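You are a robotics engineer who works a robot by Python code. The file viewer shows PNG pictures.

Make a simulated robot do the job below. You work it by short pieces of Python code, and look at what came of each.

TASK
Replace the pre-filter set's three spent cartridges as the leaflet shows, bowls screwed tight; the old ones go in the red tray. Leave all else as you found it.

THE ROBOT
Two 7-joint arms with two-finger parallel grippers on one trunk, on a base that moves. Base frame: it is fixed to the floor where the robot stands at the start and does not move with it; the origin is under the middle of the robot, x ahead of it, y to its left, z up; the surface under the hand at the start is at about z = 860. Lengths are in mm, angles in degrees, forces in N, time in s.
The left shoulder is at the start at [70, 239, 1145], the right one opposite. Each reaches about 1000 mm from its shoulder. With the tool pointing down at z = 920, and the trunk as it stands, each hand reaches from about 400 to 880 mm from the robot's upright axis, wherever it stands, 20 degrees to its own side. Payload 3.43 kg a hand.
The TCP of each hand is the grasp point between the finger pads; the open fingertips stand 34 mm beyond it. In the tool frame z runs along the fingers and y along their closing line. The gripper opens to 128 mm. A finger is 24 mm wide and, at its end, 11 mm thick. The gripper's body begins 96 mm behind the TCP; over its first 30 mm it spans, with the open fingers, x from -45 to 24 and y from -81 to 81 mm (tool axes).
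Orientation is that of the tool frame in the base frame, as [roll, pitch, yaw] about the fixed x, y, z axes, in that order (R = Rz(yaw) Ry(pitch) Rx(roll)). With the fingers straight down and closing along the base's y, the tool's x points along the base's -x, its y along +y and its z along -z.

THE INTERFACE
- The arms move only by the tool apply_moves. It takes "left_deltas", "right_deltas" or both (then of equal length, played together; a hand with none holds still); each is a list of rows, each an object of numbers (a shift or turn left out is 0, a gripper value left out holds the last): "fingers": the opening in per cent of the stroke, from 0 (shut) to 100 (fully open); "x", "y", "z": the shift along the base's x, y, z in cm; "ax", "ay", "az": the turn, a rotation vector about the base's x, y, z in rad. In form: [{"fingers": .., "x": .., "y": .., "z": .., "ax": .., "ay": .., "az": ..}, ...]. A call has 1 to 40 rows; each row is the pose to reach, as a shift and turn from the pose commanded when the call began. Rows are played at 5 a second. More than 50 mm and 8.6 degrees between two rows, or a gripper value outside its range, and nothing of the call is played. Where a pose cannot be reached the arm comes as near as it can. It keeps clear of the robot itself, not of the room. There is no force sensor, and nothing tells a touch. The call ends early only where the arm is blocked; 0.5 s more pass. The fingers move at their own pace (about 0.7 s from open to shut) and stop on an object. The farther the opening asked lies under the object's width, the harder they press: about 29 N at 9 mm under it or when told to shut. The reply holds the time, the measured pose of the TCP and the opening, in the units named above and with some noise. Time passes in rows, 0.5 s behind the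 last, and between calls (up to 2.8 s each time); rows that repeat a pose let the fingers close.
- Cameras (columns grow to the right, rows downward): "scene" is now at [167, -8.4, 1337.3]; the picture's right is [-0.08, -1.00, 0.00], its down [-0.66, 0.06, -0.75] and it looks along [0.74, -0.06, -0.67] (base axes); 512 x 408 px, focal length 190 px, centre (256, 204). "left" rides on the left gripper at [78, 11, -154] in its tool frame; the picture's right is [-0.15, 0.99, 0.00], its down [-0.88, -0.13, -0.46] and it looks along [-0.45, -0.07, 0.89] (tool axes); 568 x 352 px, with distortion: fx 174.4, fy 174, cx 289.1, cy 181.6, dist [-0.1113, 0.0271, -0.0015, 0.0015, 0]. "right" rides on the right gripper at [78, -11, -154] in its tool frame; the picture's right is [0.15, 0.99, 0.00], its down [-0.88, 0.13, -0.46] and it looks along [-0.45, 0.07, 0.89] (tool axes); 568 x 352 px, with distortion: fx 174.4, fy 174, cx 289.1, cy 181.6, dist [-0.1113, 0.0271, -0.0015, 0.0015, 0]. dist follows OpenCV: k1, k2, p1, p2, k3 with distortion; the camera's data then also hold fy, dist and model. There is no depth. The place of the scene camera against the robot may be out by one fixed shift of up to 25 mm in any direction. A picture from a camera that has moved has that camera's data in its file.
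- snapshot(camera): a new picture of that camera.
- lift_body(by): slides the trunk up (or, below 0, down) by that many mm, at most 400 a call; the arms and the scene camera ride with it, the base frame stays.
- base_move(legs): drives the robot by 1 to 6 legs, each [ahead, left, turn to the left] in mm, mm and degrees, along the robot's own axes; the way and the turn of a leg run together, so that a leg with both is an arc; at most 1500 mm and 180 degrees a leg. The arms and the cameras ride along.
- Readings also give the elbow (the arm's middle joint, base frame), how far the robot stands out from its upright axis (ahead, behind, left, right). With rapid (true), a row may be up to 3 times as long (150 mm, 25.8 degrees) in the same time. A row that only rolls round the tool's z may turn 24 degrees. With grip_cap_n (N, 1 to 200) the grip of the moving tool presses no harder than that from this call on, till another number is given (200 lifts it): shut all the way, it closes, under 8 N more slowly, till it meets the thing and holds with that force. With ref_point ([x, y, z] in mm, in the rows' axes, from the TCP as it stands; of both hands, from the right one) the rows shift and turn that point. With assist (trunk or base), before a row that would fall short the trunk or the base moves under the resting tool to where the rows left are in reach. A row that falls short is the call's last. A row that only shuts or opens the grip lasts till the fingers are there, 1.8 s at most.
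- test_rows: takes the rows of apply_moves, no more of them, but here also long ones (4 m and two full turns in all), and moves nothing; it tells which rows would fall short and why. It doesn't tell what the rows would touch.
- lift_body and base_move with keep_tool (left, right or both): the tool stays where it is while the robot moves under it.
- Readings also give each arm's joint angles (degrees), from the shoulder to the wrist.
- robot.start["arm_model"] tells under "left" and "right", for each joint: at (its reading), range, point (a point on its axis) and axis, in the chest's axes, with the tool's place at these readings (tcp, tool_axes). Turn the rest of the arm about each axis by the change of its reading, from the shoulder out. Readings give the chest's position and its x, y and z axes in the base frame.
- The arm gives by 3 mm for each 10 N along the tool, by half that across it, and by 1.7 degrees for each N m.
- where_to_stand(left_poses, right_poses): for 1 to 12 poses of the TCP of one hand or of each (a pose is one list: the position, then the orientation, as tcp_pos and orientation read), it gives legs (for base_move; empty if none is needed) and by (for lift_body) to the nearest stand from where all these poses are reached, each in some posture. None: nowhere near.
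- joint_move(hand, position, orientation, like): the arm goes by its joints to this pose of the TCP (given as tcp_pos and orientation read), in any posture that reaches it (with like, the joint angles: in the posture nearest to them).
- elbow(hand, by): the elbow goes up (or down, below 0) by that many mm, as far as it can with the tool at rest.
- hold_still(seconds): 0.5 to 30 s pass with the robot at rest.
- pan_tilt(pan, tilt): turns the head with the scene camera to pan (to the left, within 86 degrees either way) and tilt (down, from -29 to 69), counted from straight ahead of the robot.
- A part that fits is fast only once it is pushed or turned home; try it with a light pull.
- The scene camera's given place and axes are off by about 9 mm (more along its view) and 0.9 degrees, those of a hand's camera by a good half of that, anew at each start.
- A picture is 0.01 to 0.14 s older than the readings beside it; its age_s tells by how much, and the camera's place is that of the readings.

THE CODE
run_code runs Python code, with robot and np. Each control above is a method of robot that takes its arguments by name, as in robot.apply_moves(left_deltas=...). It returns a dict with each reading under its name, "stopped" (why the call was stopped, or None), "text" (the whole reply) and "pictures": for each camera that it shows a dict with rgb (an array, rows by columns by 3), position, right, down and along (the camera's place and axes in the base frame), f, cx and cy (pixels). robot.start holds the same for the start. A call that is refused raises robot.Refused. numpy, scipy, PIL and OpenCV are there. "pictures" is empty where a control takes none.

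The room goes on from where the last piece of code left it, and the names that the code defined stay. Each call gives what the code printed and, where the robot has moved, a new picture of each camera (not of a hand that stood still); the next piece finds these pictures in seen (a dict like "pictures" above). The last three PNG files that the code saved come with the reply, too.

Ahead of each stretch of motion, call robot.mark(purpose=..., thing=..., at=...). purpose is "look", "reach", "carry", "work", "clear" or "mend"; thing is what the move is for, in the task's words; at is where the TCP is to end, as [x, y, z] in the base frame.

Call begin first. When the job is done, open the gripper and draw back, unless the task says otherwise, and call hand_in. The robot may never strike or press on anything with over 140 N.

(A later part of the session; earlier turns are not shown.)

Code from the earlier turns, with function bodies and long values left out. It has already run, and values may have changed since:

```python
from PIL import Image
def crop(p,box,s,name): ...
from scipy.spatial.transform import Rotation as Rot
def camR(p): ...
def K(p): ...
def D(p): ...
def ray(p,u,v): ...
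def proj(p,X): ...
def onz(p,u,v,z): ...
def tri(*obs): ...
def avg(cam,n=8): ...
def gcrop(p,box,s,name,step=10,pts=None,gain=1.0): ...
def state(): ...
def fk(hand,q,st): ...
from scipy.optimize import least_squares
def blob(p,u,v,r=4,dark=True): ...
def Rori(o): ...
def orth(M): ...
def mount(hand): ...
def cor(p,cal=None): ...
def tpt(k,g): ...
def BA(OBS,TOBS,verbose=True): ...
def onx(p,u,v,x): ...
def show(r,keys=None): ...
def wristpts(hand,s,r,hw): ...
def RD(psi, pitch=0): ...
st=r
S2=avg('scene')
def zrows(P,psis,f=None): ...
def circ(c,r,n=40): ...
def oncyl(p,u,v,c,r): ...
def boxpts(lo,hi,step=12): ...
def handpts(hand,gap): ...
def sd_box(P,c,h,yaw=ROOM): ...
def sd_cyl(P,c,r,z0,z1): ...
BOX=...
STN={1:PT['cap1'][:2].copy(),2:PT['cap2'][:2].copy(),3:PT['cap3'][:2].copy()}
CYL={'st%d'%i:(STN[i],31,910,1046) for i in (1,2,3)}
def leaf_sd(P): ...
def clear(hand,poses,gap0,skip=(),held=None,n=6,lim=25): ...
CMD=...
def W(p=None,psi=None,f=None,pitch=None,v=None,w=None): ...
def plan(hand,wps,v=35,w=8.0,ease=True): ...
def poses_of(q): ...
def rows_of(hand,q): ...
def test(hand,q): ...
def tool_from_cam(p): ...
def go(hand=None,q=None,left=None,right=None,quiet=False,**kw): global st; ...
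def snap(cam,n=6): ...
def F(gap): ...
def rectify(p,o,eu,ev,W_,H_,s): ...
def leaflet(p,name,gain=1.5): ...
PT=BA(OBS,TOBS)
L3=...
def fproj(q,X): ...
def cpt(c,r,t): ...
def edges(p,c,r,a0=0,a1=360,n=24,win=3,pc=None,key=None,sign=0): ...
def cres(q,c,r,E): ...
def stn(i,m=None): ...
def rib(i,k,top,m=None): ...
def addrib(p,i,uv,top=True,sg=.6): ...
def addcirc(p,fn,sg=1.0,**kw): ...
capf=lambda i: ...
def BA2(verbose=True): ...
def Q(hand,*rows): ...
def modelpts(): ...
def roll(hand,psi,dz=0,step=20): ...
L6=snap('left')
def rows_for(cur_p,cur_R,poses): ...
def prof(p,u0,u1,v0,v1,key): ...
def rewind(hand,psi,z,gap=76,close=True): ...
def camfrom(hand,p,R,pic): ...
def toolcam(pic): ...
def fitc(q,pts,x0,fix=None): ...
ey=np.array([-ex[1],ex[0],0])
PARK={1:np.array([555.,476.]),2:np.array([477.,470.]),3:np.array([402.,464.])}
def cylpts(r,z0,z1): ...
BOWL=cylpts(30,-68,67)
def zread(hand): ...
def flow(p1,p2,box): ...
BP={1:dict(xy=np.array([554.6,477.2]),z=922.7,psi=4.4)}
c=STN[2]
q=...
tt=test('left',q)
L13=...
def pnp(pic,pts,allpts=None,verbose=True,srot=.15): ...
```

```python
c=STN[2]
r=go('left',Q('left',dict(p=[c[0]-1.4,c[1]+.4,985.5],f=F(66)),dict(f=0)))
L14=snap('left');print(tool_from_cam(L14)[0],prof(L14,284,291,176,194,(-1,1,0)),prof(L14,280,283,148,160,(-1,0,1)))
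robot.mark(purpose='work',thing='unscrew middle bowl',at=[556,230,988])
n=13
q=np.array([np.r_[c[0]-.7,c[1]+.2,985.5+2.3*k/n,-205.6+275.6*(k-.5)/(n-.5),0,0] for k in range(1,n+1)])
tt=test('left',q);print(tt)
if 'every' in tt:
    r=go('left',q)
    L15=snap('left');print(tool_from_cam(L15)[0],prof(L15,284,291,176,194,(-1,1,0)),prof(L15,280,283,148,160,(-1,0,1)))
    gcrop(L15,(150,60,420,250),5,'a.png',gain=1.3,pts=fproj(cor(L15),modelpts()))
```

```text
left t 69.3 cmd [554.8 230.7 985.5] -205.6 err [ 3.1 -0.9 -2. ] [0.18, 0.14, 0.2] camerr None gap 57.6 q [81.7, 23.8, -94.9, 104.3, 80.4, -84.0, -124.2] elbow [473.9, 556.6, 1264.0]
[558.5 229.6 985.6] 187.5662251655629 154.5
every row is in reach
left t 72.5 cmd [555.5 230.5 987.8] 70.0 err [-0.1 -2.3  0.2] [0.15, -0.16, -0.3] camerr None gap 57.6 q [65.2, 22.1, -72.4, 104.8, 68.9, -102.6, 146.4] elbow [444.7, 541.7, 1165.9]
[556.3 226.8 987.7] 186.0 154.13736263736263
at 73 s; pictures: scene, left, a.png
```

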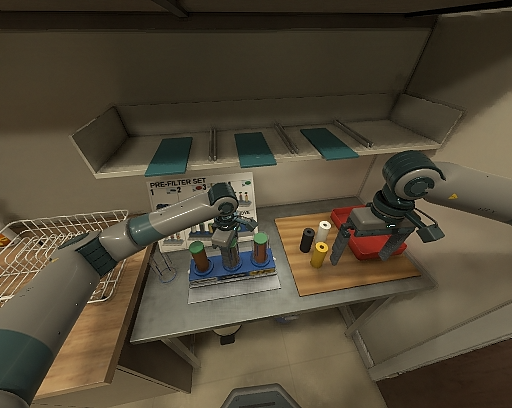

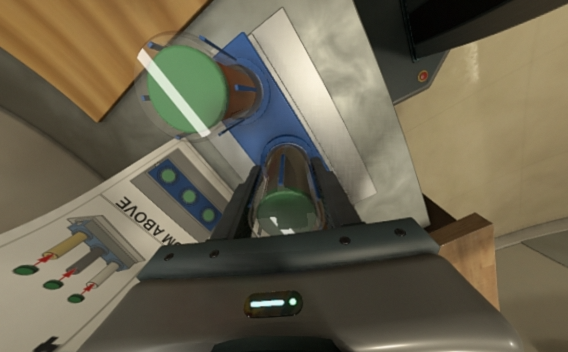

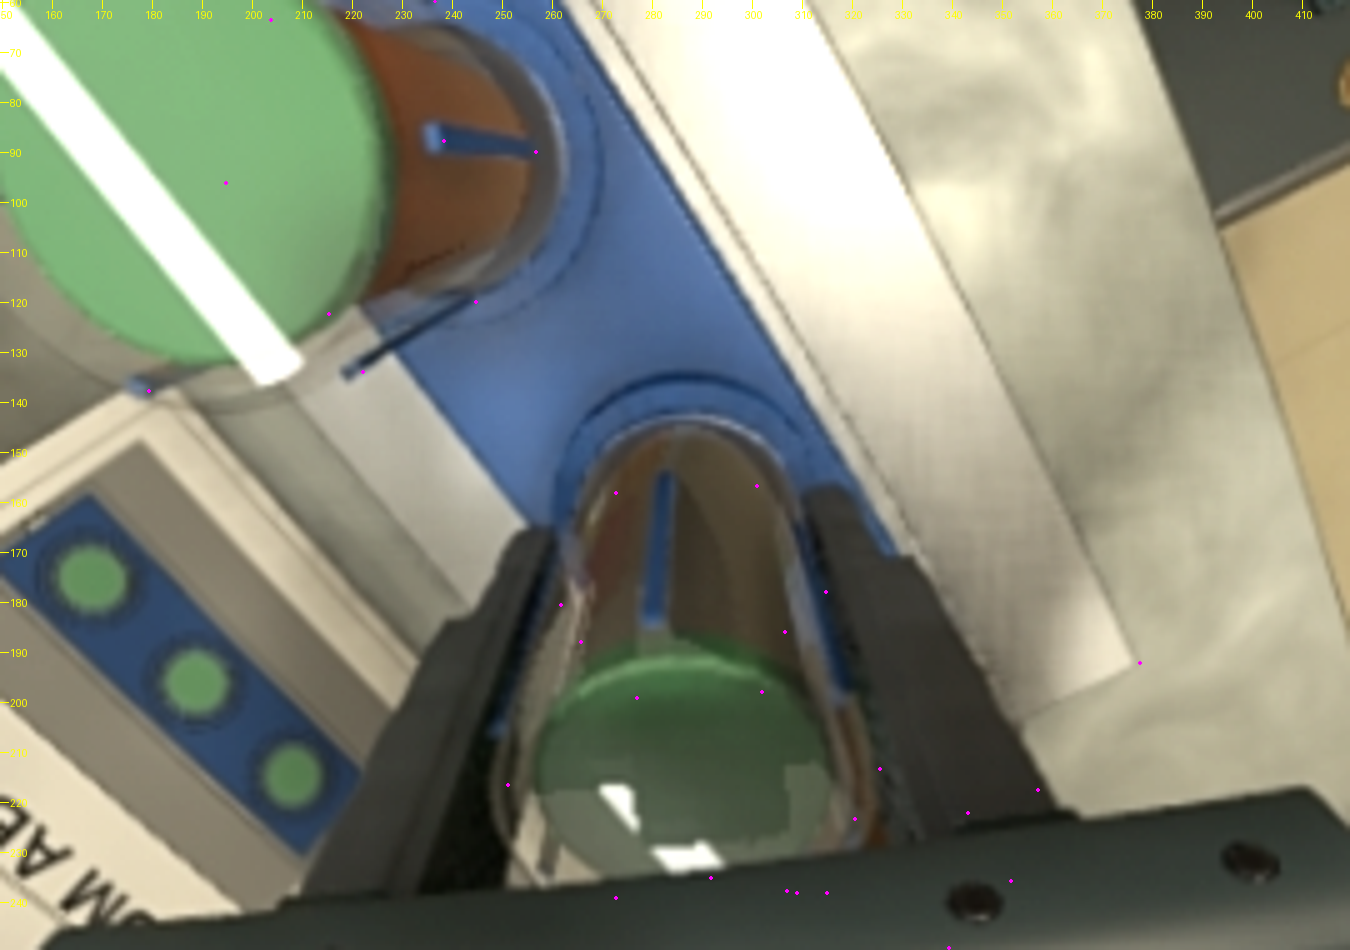

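```python
def stroke(hand,xy,z0,psi0,psi1,dz,f=0):
    n=int(np.ceil(abs(psi1-psi0)/22.5+.5))
    fr=np.r_[.5,np.ones(n-1)].cumsum();fr/=fr[-1]
    return np.array([np.r_[xy[0],xy[1],z0+dz*x,psi0+(psi1-psi0)*x,0,f] for x in fr])
def regrip(hand,xy,z,psi,gap=72):
    c=CMD[hand];o=np.r_[c['p'],c['psi'],0,F(gap)]
    q=stroke(hand,xy,c['p'][2],c['psi'],psi,z-c['p'][2],F(gap))
    return np.vstack([o,q,np.r_[q[-1][:5],0]])
def rep(hand='left'):
    p=snap(hand,3);print('   cam',tool_from_cam(p)[0],'cap %.1f ribbot %.1f collar %.1f'%(prof(p,284,291,172,194,(-1,1,0)),prof(p,280,283,148,160,(-1,0,1)),prof(p,283,290,127,137,(0,0,-1))));return p
for s_ in (2,3):
    q=regrip('left',c,985.5,-230)
    tt=test('left',q)
    if 'every' not in tt: print(tt);break
    r=go('left',q);p=rep()
    r=go('left',stroke('left',c,985.5,-230,70,2.5));p=rep()
gcrop(p,(150,60,420,250),5,'a.png',gain=1.3,pts=fproj(cor(p),modelpts()))
```

```text
left t 77.2 cmd [556.2 230.3 985.5] -230.0 err [-0.1 -1.3 -2.1] [0.45, 0.24, -0.1] camerr None gap 57.6 q [82.0, 23.5, -95.9, 103.9, 80.7, -83.3, -148.8] elbow [468.0, 553.7, 1270.4]
   cam [556.  227.9 983.7] cap 187.4 ribbot 154.1 collar 133.2
left t 80.6 cmd [556.2 230.3 988. ] 70.0 err [-1.  -1.2 -0.9] [0.44, -0.27, -0.2] camerr None gap 57.6 q [65.1, 22.1, -72.5, 104.7, 68.7, -102.7, 146.5] elbow [446.0, 545.3, 1166.0]
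   cam [555.7 228.8 987.8] cap 185.6 ribbot 154.1 collar 132.9
left t 85.2 cmd [556.2 230.3 985.5] -230.0 err [-1.3  0.  -0.7] [0.23, 0.19, 0.1] camerr None gap 57.6 q [82.5, 23.6, -96.7, 104.2, 80.8, -82.6, -148.4] elbow [471.8, 555.1, 1274.0]
   cam [554.8 230.1 984.6] cap 185.9 ribbot 153.8 collar 132.5
left t 88.6 cmd [556.2 230.3 988. ] 70.0 err [-0.4 -1.3  0.1] [0.28, -0.1, 0.0] camerr None gap 57.6 q [65.1, 22.1, -72.3, 104.6, 68.8, -102.8, 146.5] elbow [442.1, 541.5, 1163.3]
   cam [555.8 230.1 986.9] cap 184.3 ribbot 153.6 collar 132.1
at 89 s; pictures: scene, a.png
```

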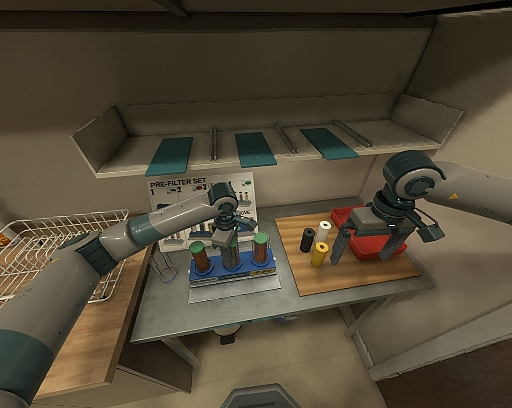

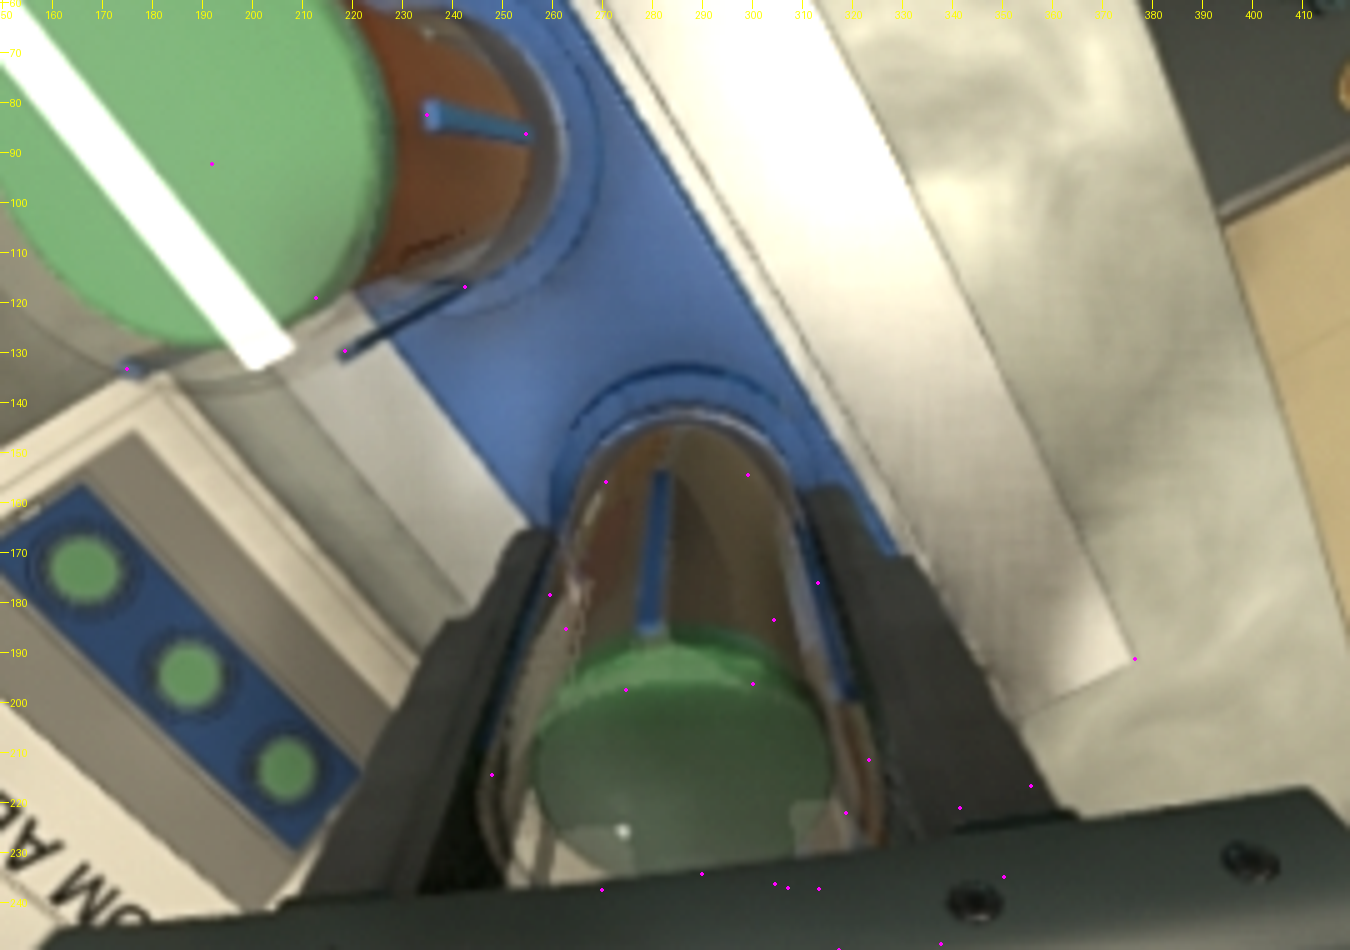

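```python
r=go('left',regrip('left',c,986,-230));p=rep()
r=go('left',stroke('left',c,986,-230,4.4,5.5));p=rep()
gcrop(p,(200,90,380,250),6,'a.png',gain=1.3,pts=fproj(cor(p),modelpts()))
```

```text
left t 93.2 cmd [556.2 230.3 986. ] -230.0 err [-0.1  0.  -0.6] [0.29, 0.12, -0.1] camerr None gap 57.6 q [82.8, 23.7, -96.3, 104.3, 81.2, -83.0, -148.7] elbow [471.3, 555.5, 1271.5]
   cam [555.8 229.4 985.3] cap 185.0 ribbot 154.1 collar 132.0
left t 96.0 cmd [556.2 230.3 991.5] 4.4 err [ 0.5 -0.3 -0.7] [0.02, -0.3, 0.0] camerr None gap 57.6 q [71.5, 23.6, -80.5, 104.9, 73.6, -96.0, 83.3] elbow [457.2, 555.1, 1199.1]
   cam [556.6 230.5 989.1] cap 180.9 ribbot 154.1 collar 130.9
at 96 s; pictures: scene, left, a.png
```

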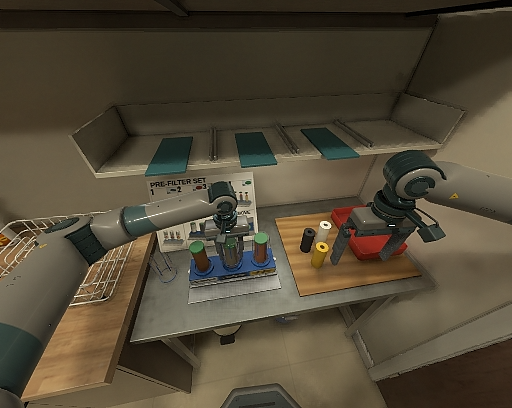

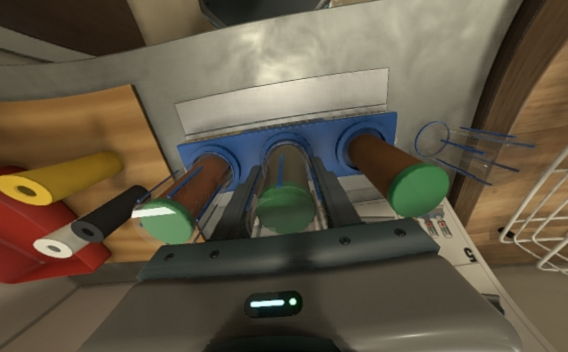

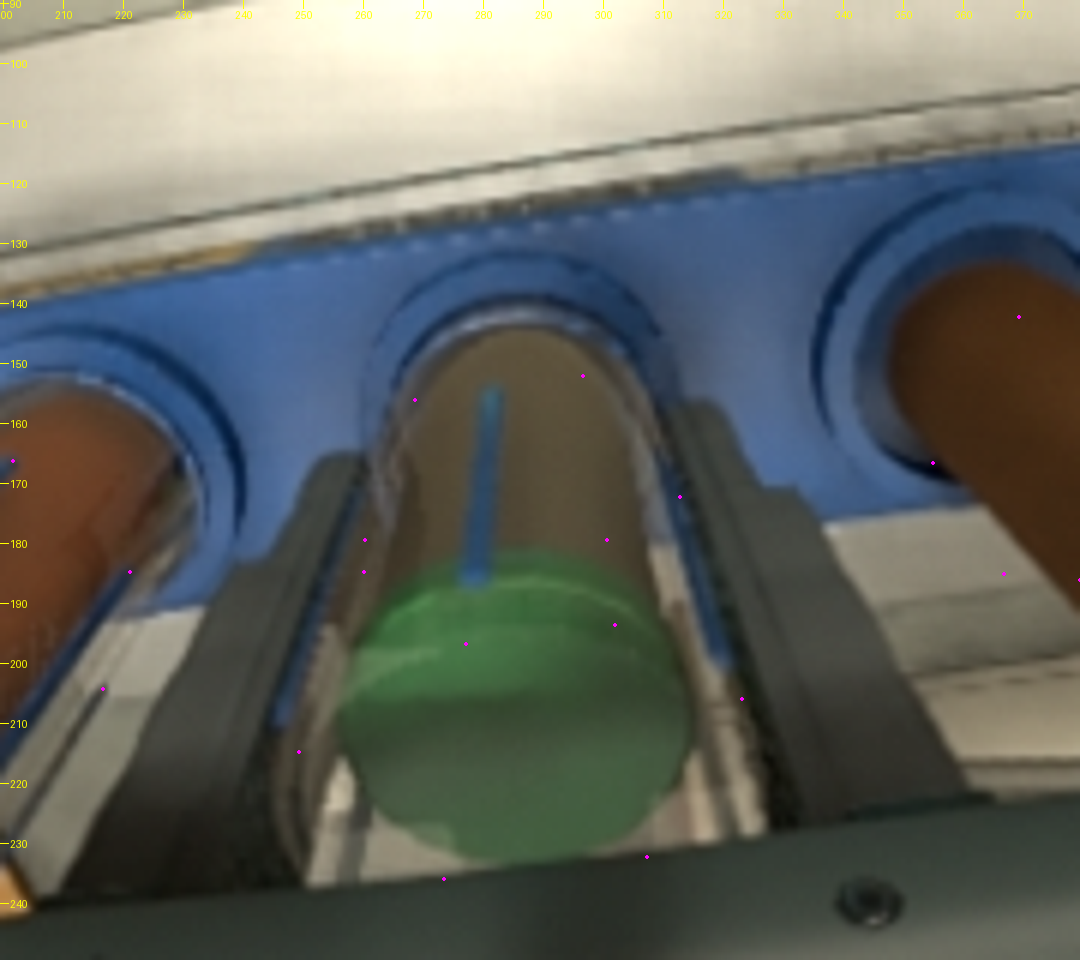

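```python
robot.mark(purpose='carry',thing='middle bowl (off the cartridge and onto the table)',at=[477,470,923])
CYL['st2']=(STN[2],23,910,1038)
q=plan('left',[W([*c,1112],v=28),W([c[0]-2,c[1],1124],v=12),W([500,270,1124]),W([472,400,1090]),W([475,468,1030]),W([*PARK[2],975],v=28),W([*PARK[2],930],v=20),W([*PARK[2],922],v=6)])
print(len(q),clear('left',poses_of(q),58,held=BOWL));print(q[:10,:3])
tt=test('left',q);print(tt)
```

```text
21 {('finger', 'st2'): (-23.0, 0), ('held', 'st2'): (7.0, 4), ('held', 'st1'): (17.6, 9), ('held', 'pk1'): (16.9, 16), ('held', 'table'): (-5.0, 20)}
[[ 556.2  230.3 1012.4]
 [ 556.2  230.3 1046. ]
 [ 556.2  230.3 1073.9]
 [ 556.2  230.3 1096.3]
 [ 556.2  230.3 1113.4]
 [ 554.   230.3 1124. ]
 [ 527.5  245.3 1124. ]
 [ 499.4  271.2 1124. ]
 [ 488.5  299.7 1120.9]
 [ 479.9  333.5 1113.2]]
every row is in reach
at 96 s; pictures: scene
```

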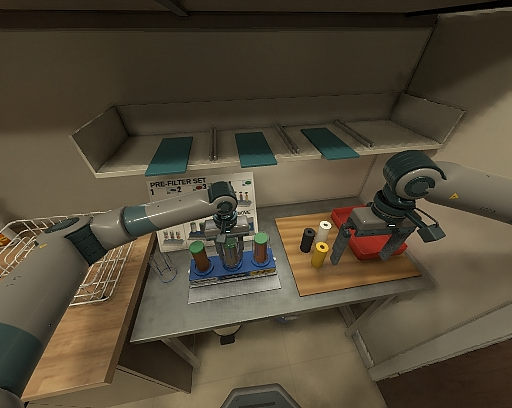

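```python
BOX['table']=(np.array([640,30,837]),np.array([260,520,20]))
r=go('left',q);print(zread('left'))
La=snap('left');gcrop(La,(200,90,380,250),6,'a.png',gain=1.3)
```

```text
left t 100.4 cmd [477. 470. 922.] 4.4 err [0.3 2.4 1.4] [-0.09, -0.11, -0.1] camerr None gap 57.6 q [63.2, 57.6, -84.8, 120.8, 68.6, -82.2, 68.2] elbow [300.4, 758.1, 1218.3]
923.3787870736228
at 100 s; pictures: scene, left, a.png
```

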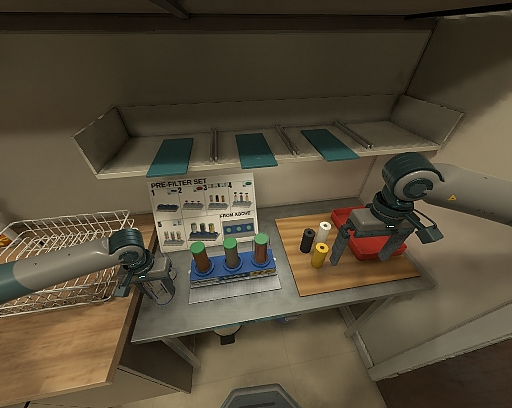

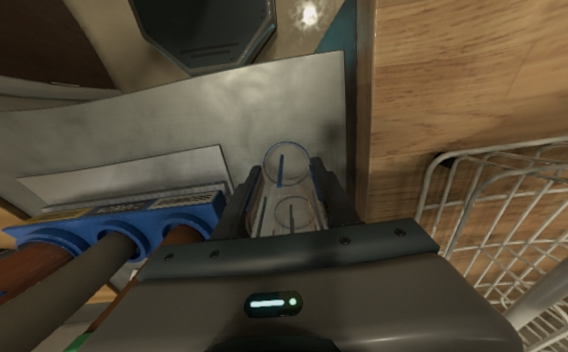

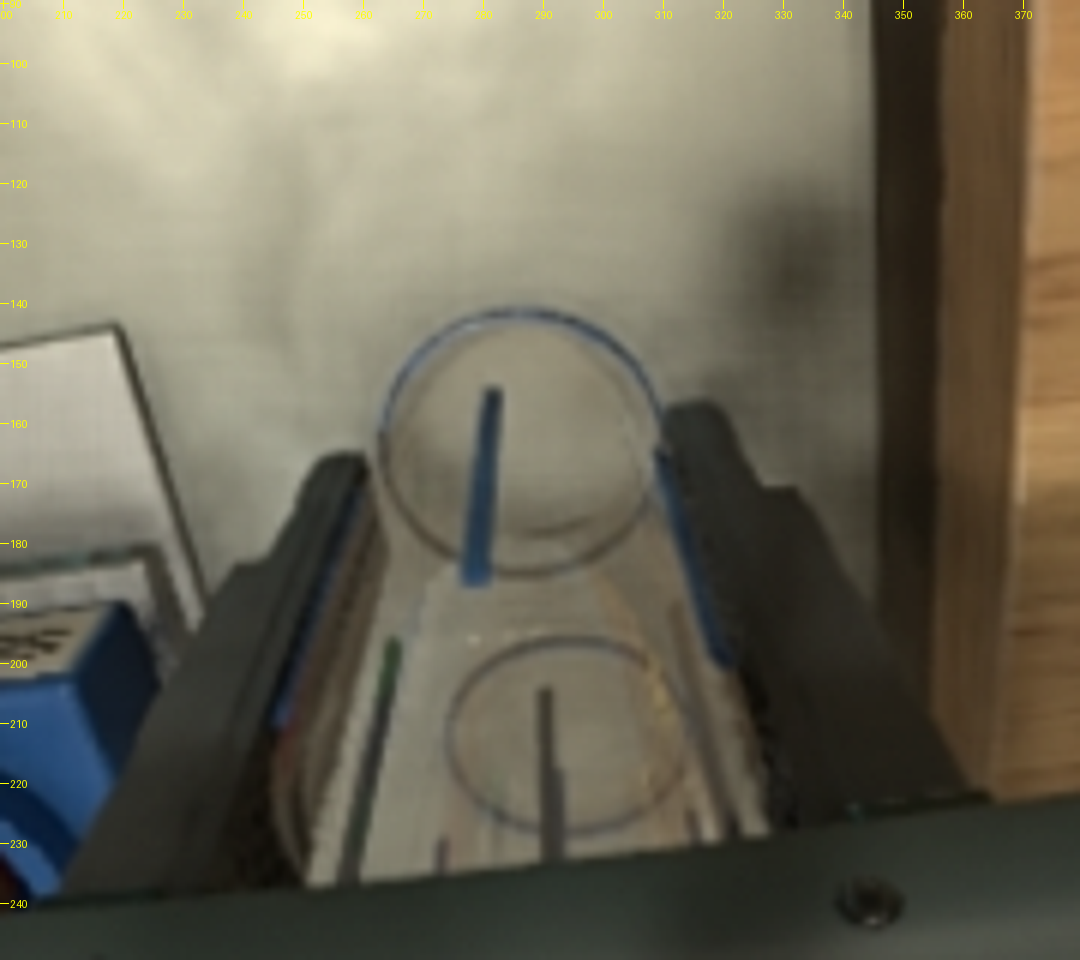

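```python
BP[2]=dict(xy=(np.array(st['left_tcp_pos'][:2])+tool_from_cam(La)[0][:2])/2,z=923.3,psi=4.4);print(BP[2])
robot.mark(purpose='clear',thing='middle bowl',at=[477,471,1035])
r=go('left',Q('left',dict(f=F(80))))
CYL['pk2']=(BP[2]['xy'],31,857,993)
robot.mark(purpose='reach',thing='right bowl',at=[564,126,985])
c=STN[3]
q=plan('left',[W([*BP[2]['xy'],1030],f=F(86)),W([460,430,1055],-20),W([440,280,1050],-100),W([450,135,1040],-165),W([505,122,1025],-176,v=22),W([c[0]-1,c[1],1005],-180,v=22),W([c[0]-1,c[1],985.5],-205.6,F(78))])
print(len(q),clear('left',poses_of(q),80))
tt=test('left',q);print(tt)
if 'every' in tt:
    r=go('left',q)
    L16=rep()
    gcrop(L16,(150,60,420,250),5,'a.png',gain=1.3,pts=fproj(cor(L16),modelpts()))
```

```text
{'xy': array([476.9, 472.7]), 'z': 923.3, 'psi': 4.4}
left t 101.0 cmd [477. 470. 922.] 4.4 err [ 0.8  2.  -0.6] [-0.08, -0.21, -0.1] camerr None gap 79.6 q [63.1, 57.6, -84.9, 120.8, 68.4, -82.1, 68.3] elbow [299.4, 760.5, 1215.9]
36 {('finger', 'pk2'): (8.2, 0), ('finger', 'st1'): (23.7, 13), ('finger', 'st3'): (7.6, 35), ('finger', 'st2'): (21.0, 32), ('wrist', 'teal2'): (18.5, 31), ('body', 'st3'): (24.5, 35)}
every row is in reach
left t 109.0 cmd [563.  126.  985.5] -205.6 err [-0.5  1.1 -3. ] [0.13, 0.27, 0.0] camerr None gap 78.1 q [80.4, 10.4, -93.2, 93.6, 80.4, -85.7, -121.8] elbow [493.3, 458.7, 1254.7]
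   cam [561.3 125.7 983. ] cap 184.3 ribbot 151.2 collar 131.2
at 109 s; pictures: scene, left, a.png
```

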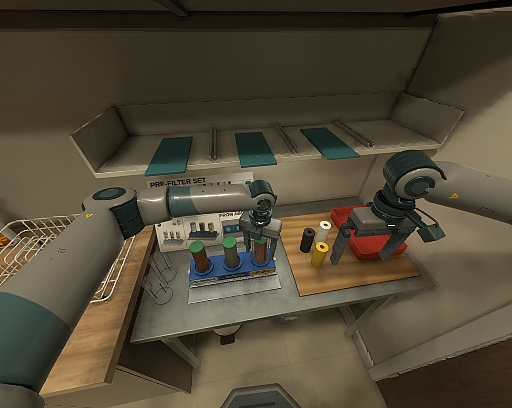

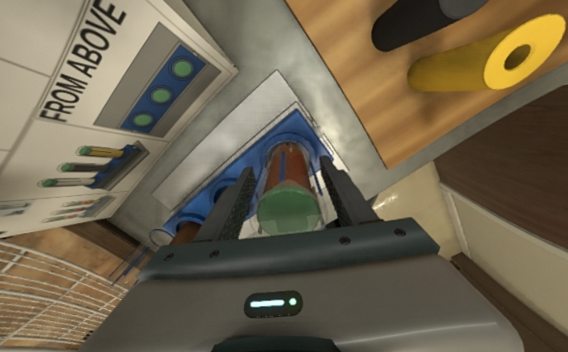

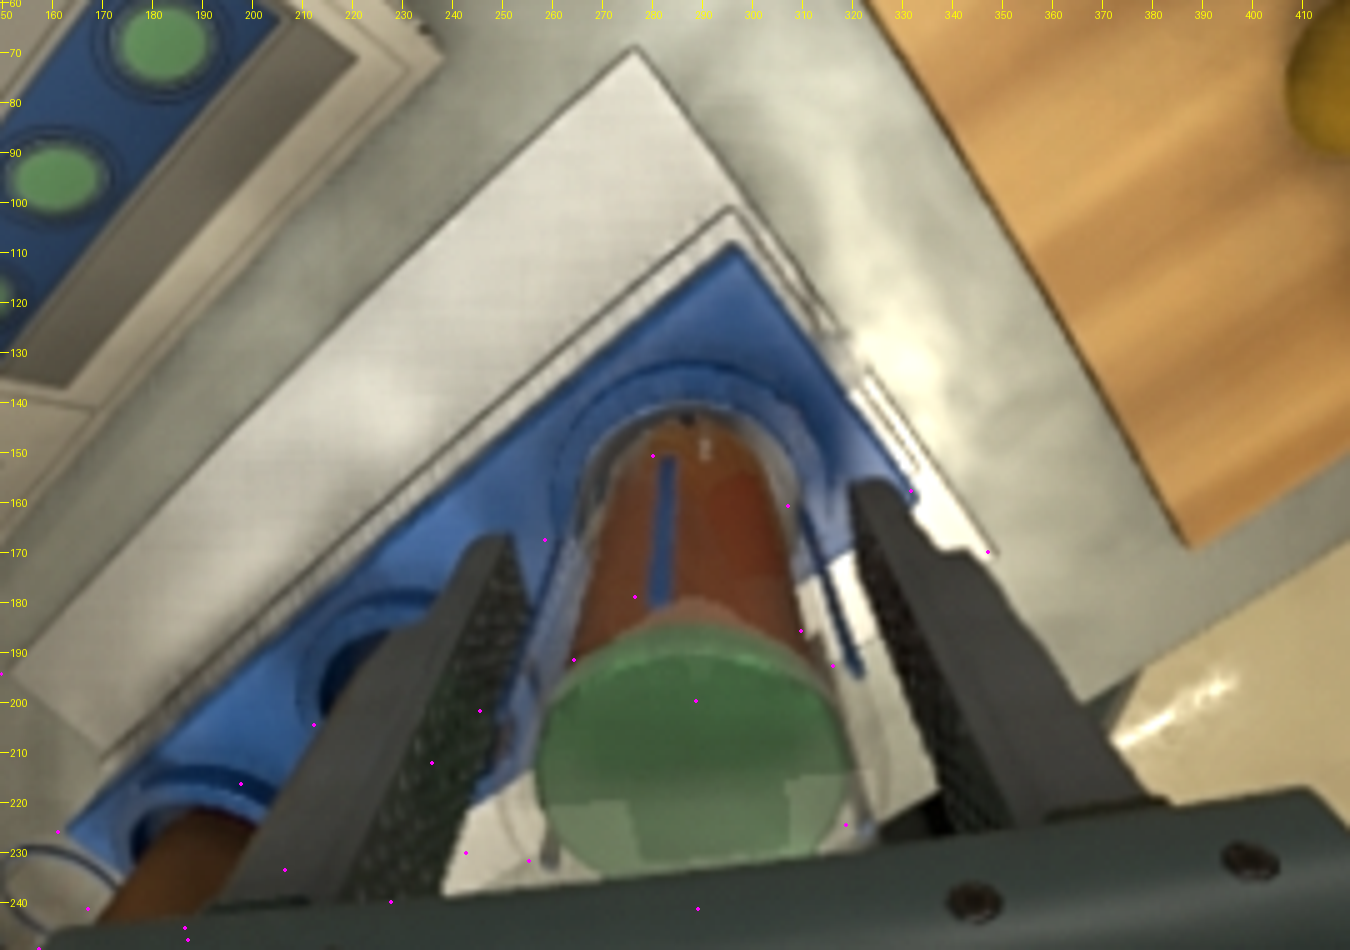

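```python
c=STN[3]+[0,0.4]
r=go('left',Q('left',dict(p=[*c,985.5],f=F(66)),dict(f=0)));p=rep()
robot.mark(purpose='work',thing='unscrew right bowl',at=[564,126,988])
q=stroke('left',c,985.5,-205.6,70,2.0);tt=test('left',q);print(tt)
if 'every' in tt:
    r=go('left',q);L17=rep()
    for s_ in (2,3):
        q=regrip('left',c,985.5,-230)
        tt=test('left',q)
        if 'every' not in tt: print(tt);break
        r=go('left',q);L18=rep()
        r=go('left',stroke('left',c,985.5,-230,70,2.5));p=rep()
gcrop(p,(150,60,420,250),5,'a.png',gain=1.3,pts=fproj(cor(p),modelpts()))
```

```text
left t 110.0 cmd [564.  126.4 985.5] -205.6 err [-1.  -0.1 -1.9] [0.17, 0.36, 0.0] camerr None gap 57.9 q [80.4, 10.3, -93.2, 93.4, 80.5, -85.7, -121.9] elbow [490.5, 456.2, 1251.6]
   cam [561.2 125.3 983. ] cap 184.6 ribbot 151.4 collar 131.3
every row is in reach
left t 113.2 cmd [564.  126.4 987.5] 70.0 err [ 1.1  0.6 -1.6] [0.44, 0.05, 0.0] camerr None gap 57.9 q [62.4, 7.3, -68.7, 93.4, 62.1, -107.3, 146.5] elbow [452.9, 438.5, 1139.0]
   cam [563.8 126.6 985.9] cap 183.0 ribbot 151.4 collar 131.0
left t 117.8 cmd [564.  126.4 985.5] -230.0 err [-0.9 -0.6 -2.1] [0.08, 0.06, -0.2] camerr None gap 57.9 q [82.1, 10.0, -95.9, 93.2, 81.7, -83.2, -146.3] elbow [492.7, 454.8, 1265.1]
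   cam [563.1 124.6 984. ] cap 186.4 ribbot 153.9 collar 133.1
left t 121.2 cmd [564.  126.4 988. ] 70.0 err [-1.3 -0.8 -1.6] [0.09, -0.03, 0.0] camerr None gap 57.9 q [65.3, 8.4, -72.5, 93.6, 65.5, -103.9, 148.3] elbow [464.4, 443.6, 1156.5]
   cam [563.8 123.9 985.8] cap 184.7 ribbot 153.7 collar 132.7
left t 125.8 cmd [564.  126.4 985.5] -230.0 err [-1.1 -1.3 -1.9] [0.29, 0.12, 0.1] camerr None gap 57.9 q [82.6, 10.0, -96.1, 93.4, 82.1, -83.3, -145.9] elbow [490.9, 453.6, 1266.7]
   cam [562.  124.1 984.4] cap 185.8 ribbot 153.9 collar 132.3
left t 129.2 cmd [564.  126.4 988. ] 70.0 err [ 0.3 -0.8 -0.4] [0.25, -0.2, -0.1] camerr None gap 57.9 q [66.0, 8.6, -73.6, 93.7, 66.1, -103.1, 148.6] elbow [466.7, 444.9, 1162.9]
   cam [563.2 126.  986.6] cap 184.4 ribbot 153.9 collar 132.0
at 129 s; pictures: scene, left, a.png
```

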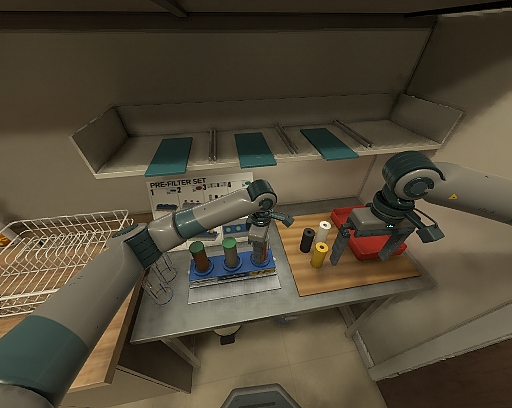

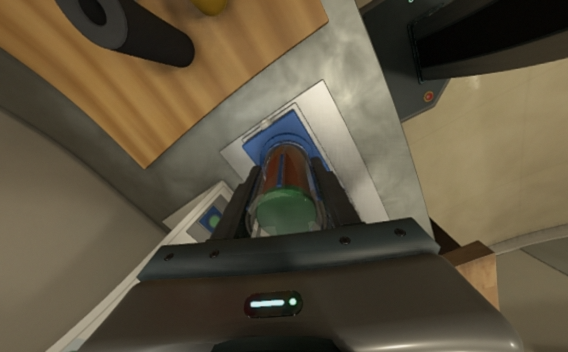

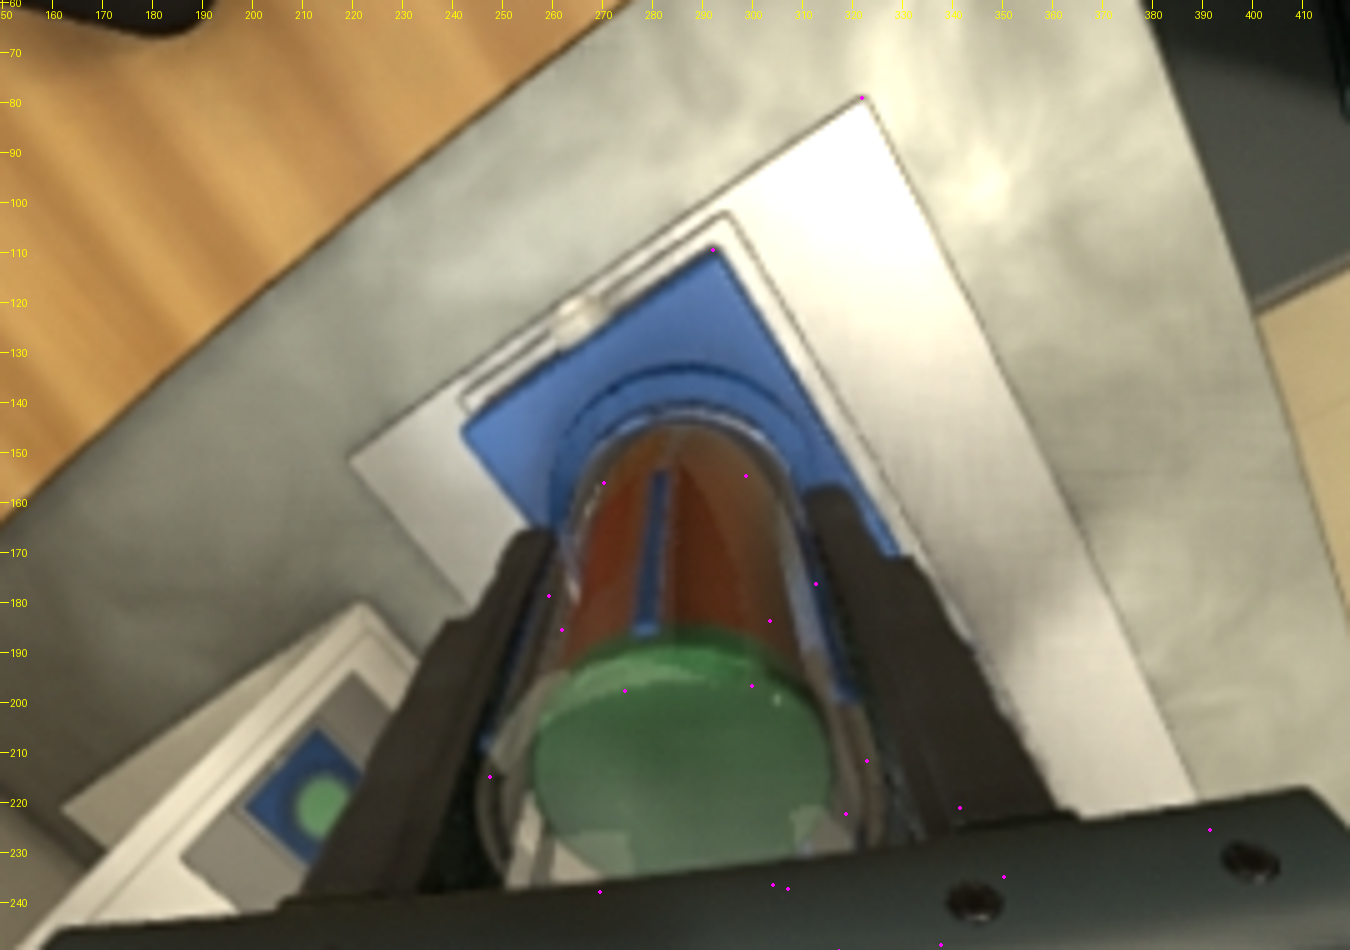

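```python
r=go('left',regrip('left',c,986.5,-230));p=rep()
r=go('left',stroke('left',c,986.5,-230,4.4,5.5));L19=rep()
CYL['st3']=(STN[3],23,910,1038)
c=STN[3]+[-0.5,0]
q=plan('left',[W([*c,1112],v=28),W([c[0]-2,c[1],1124],v=12),W([500,165,1124]),W([420,330,1090]),W([400,458,1030]),W([*PARK[3],975],v=28),W([*PARK[3],930],v=20),W([*PARK[3],922],v=6)])
P_=[(a,b,F(58)) for a,b,_ in poses_of(q)]
print(len(q),clear('left',P_,58,held=BOWL),test('left',q))
gcrop(L19,(200,90,380,250),6,'a.png',gain=1.3,pts=fproj(cor(L19),modelpts()))
print(onz(cor(La),200,75,857),onz(cor(La),343,50,857),onz(cor(La),280,62,857))
```

```text
left t 133.8 cmd [564.  126.4 986.5] -230.0 err [ 0.1 -0.9  1.3] [0.23, 0.19, -0.3] camerr None gap 57.9 q [82.1, 10.1, -95.7, 93.3, 81.8, -83.4, -146.4] elbow [491.6, 457.2, 1267.3]
   cam [563.6 125.1 986. ] cap 184.1 ribbot 154.2 collar 132.1
left t 136.6 cmd [564.  126.4 992. ] 4.4 err [0.8 0.7 1. ] [0.1, 0.01, 0.1] camerr None gap 57.9 q [72.0, 9.9, -80.8, 93.7, 72.3, -96.8, 85.6] elbow [480.5, 456.3, 1199.3]
   cam [565.2 128.3 991.2] cap 180.1 ribbot 154.0 collar 130.5
24 {('finger', 'st3'): (5.7, 0), ('wrist', 'teal2'): (7.4, 1), ('held', 'st3'): (6.6, 4), ('held', 'pk2'): (14.4, 19), ('held', 'table'): (-2.0, 23), ('body', 'pk2'): (24.8, 23)} every row is in reach
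[363.8 381.2 857. ] [352.5 543.4 857. ] [360.2 474.2 857. ]
at 137 s; pictures: scene, left, a.png
```

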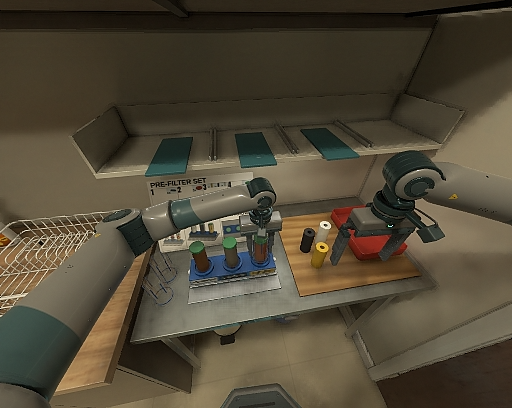

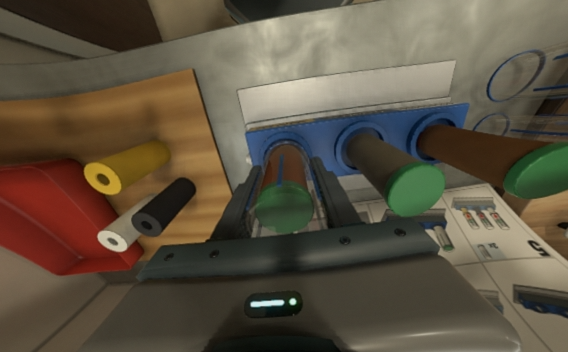

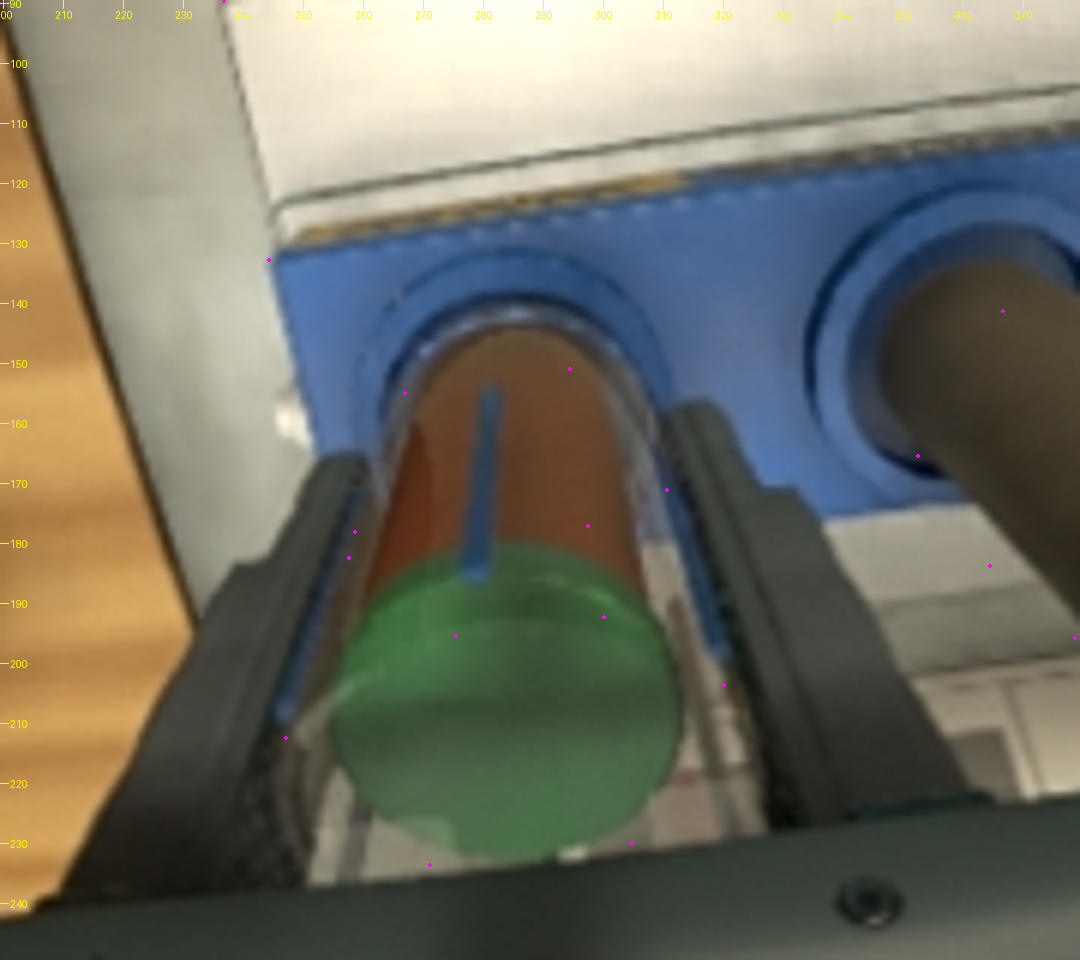

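```python
robot.mark(purpose='carry',thing='right bowl (off the cartridge and onto the table)',at=[402,464,923])
c=np.array([563.3,125.4])
q=plan('left',[W([*c,1112],v=28),W([c[0]-2,c[1],1124],v=12),W([500,165,1124]),W([420,330,1090]),W([400,458,1030]),W([*PARK[3],975],v=28),W([*PARK[3],930],v=20),W([*PARK[3],922.3],v=6)])
r=go('left',q);print(zread('left'))
La=snap('left');gcrop(La,(200,90,380,250),6,'a.png',gain=1.3)
S6=snap('scene');gcrop(S6,(120,215,300,320),7,'b.png',gain=1.3)
```

```text
left t 141.8 cmd [402.  464.  922.3] 4.4 err [-0.3  1.1  1.3] [-0.0, -0.0, 0.1] camerr None gap 57.9 q [63.5, 61.7, -90.6, 133.3, 64.1, -81.5, 78.0] elbow [277.4, 775.5, 1226.1]
923.2698290252363
at 142 s; pictures: scene, left, a.png, b.png
```

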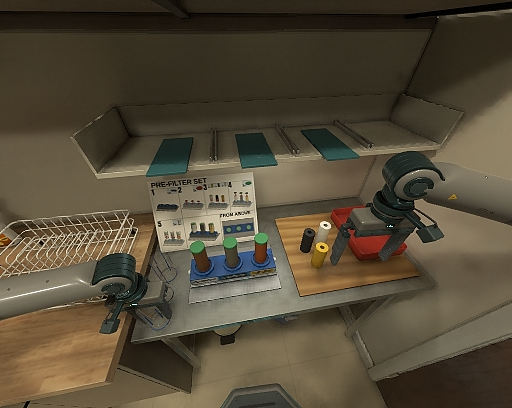

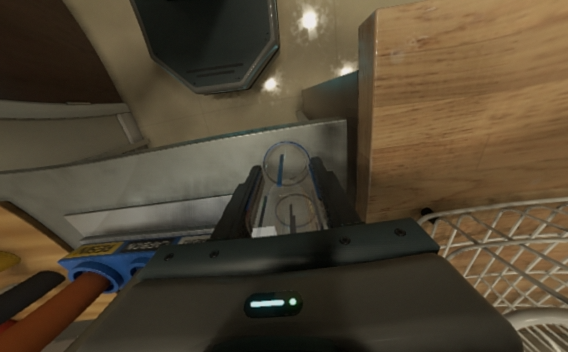

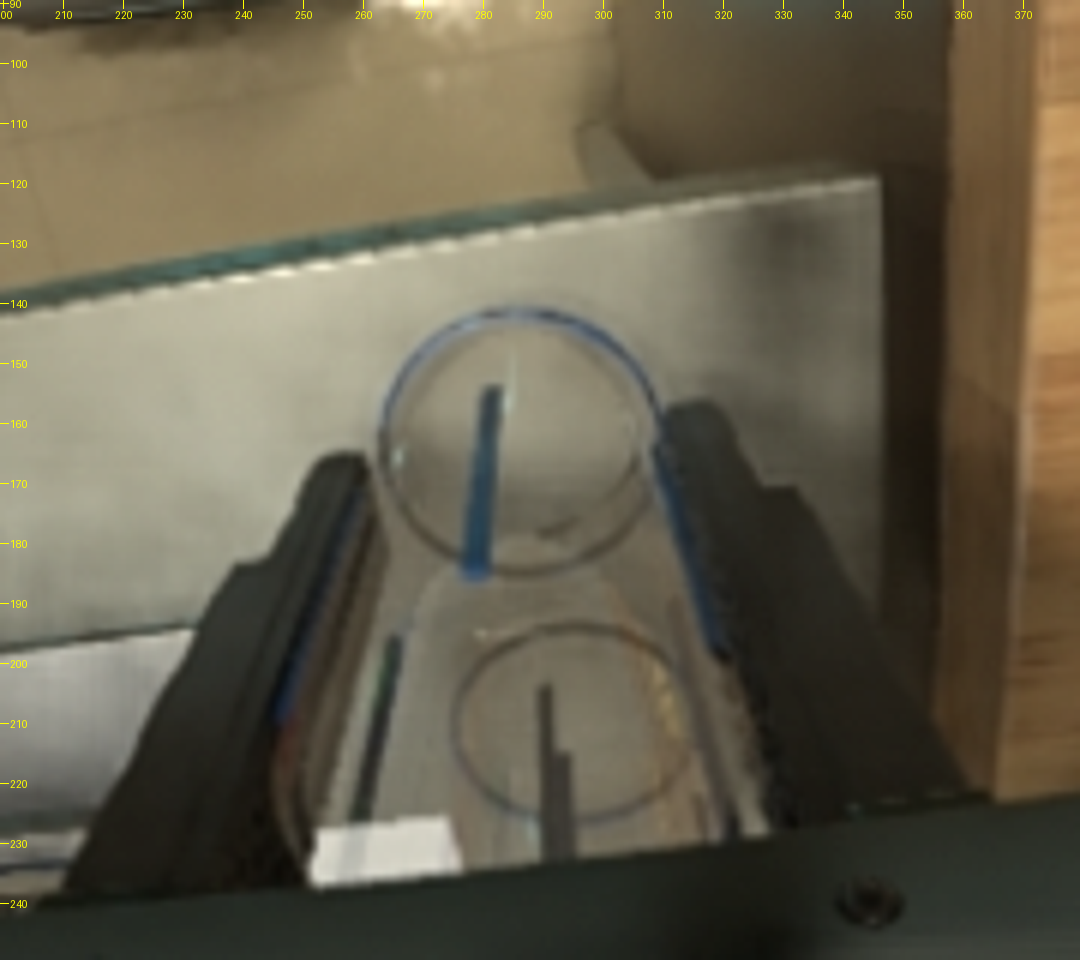

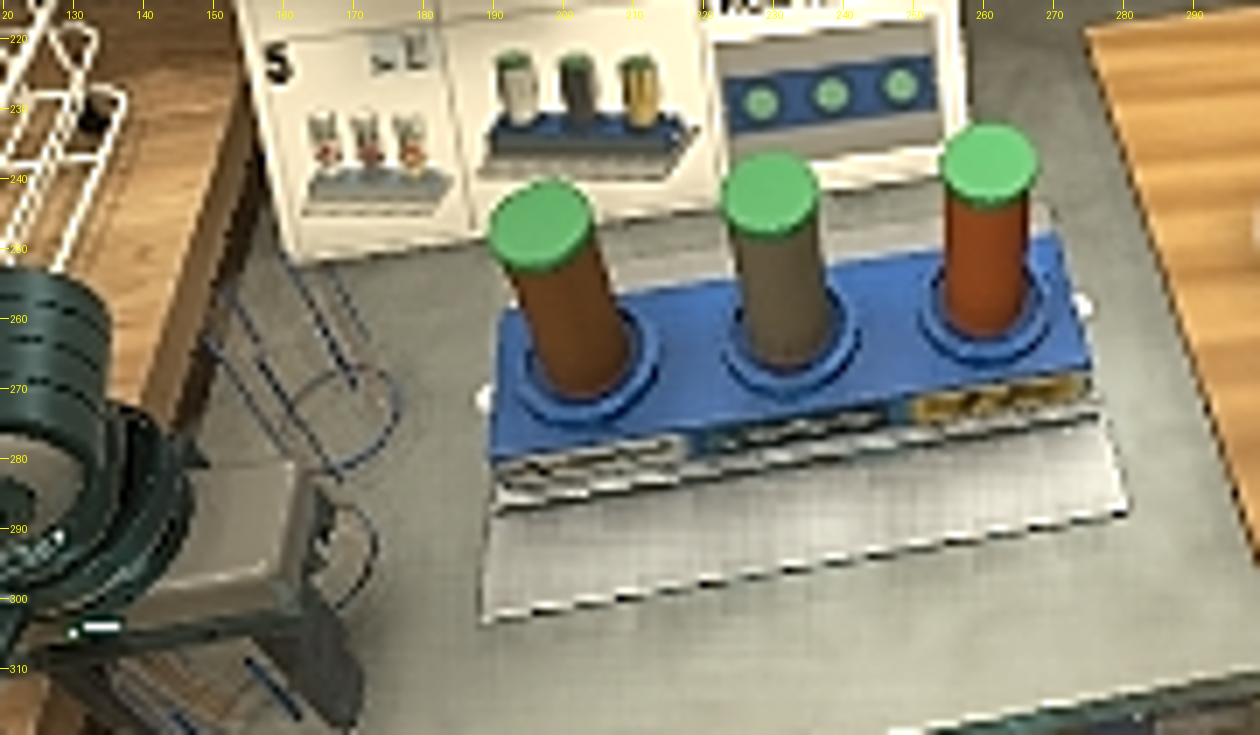

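```python
BP[3]=dict(xy=(np.array(st['left_tcp_pos'][:2])+tool_from_cam(La)[0][:2])/2,z=923.3,psi=4.4);print(BP[3])
print(flow(S2,S6,(225,125,370,170)),flow(S2,S6,(270,215,330,300)),flow(S2,S6,(180,285,285,310)))
a=PT['leafBL'];b=PT['leafTR'];up=(b-a)-((b-a)@ey)*ey;L_=np.linalg.norm(up);up/=L_
ims=[rectify(cor(p),a+up*(L_-25)-ey*205,-ey,-up,215,150,5) for p in (L15,L6)]
Image.fromarray(np.clip(np.vstack(ims)*1.3,0,255).astype(np.uint8)).save('a.png')
gcrop(L19,(370,140,568,260),6,'b.png',gain=1.3)
gcrop(L16,(360,0,568,110),6,'c.png',gain=1.3)
```

```text
{'xy': array([401.4, 464.8]), 'z': 923.3, 'psi': 4.4}
[-0.05000000074505806, 1.1699999570846558] [-0.07000000029802322, 0.47999998927116394] [1.2599999904632568, -0.05000000074505806]
at 142 s; pictures: a.png, b.png, c.png
```

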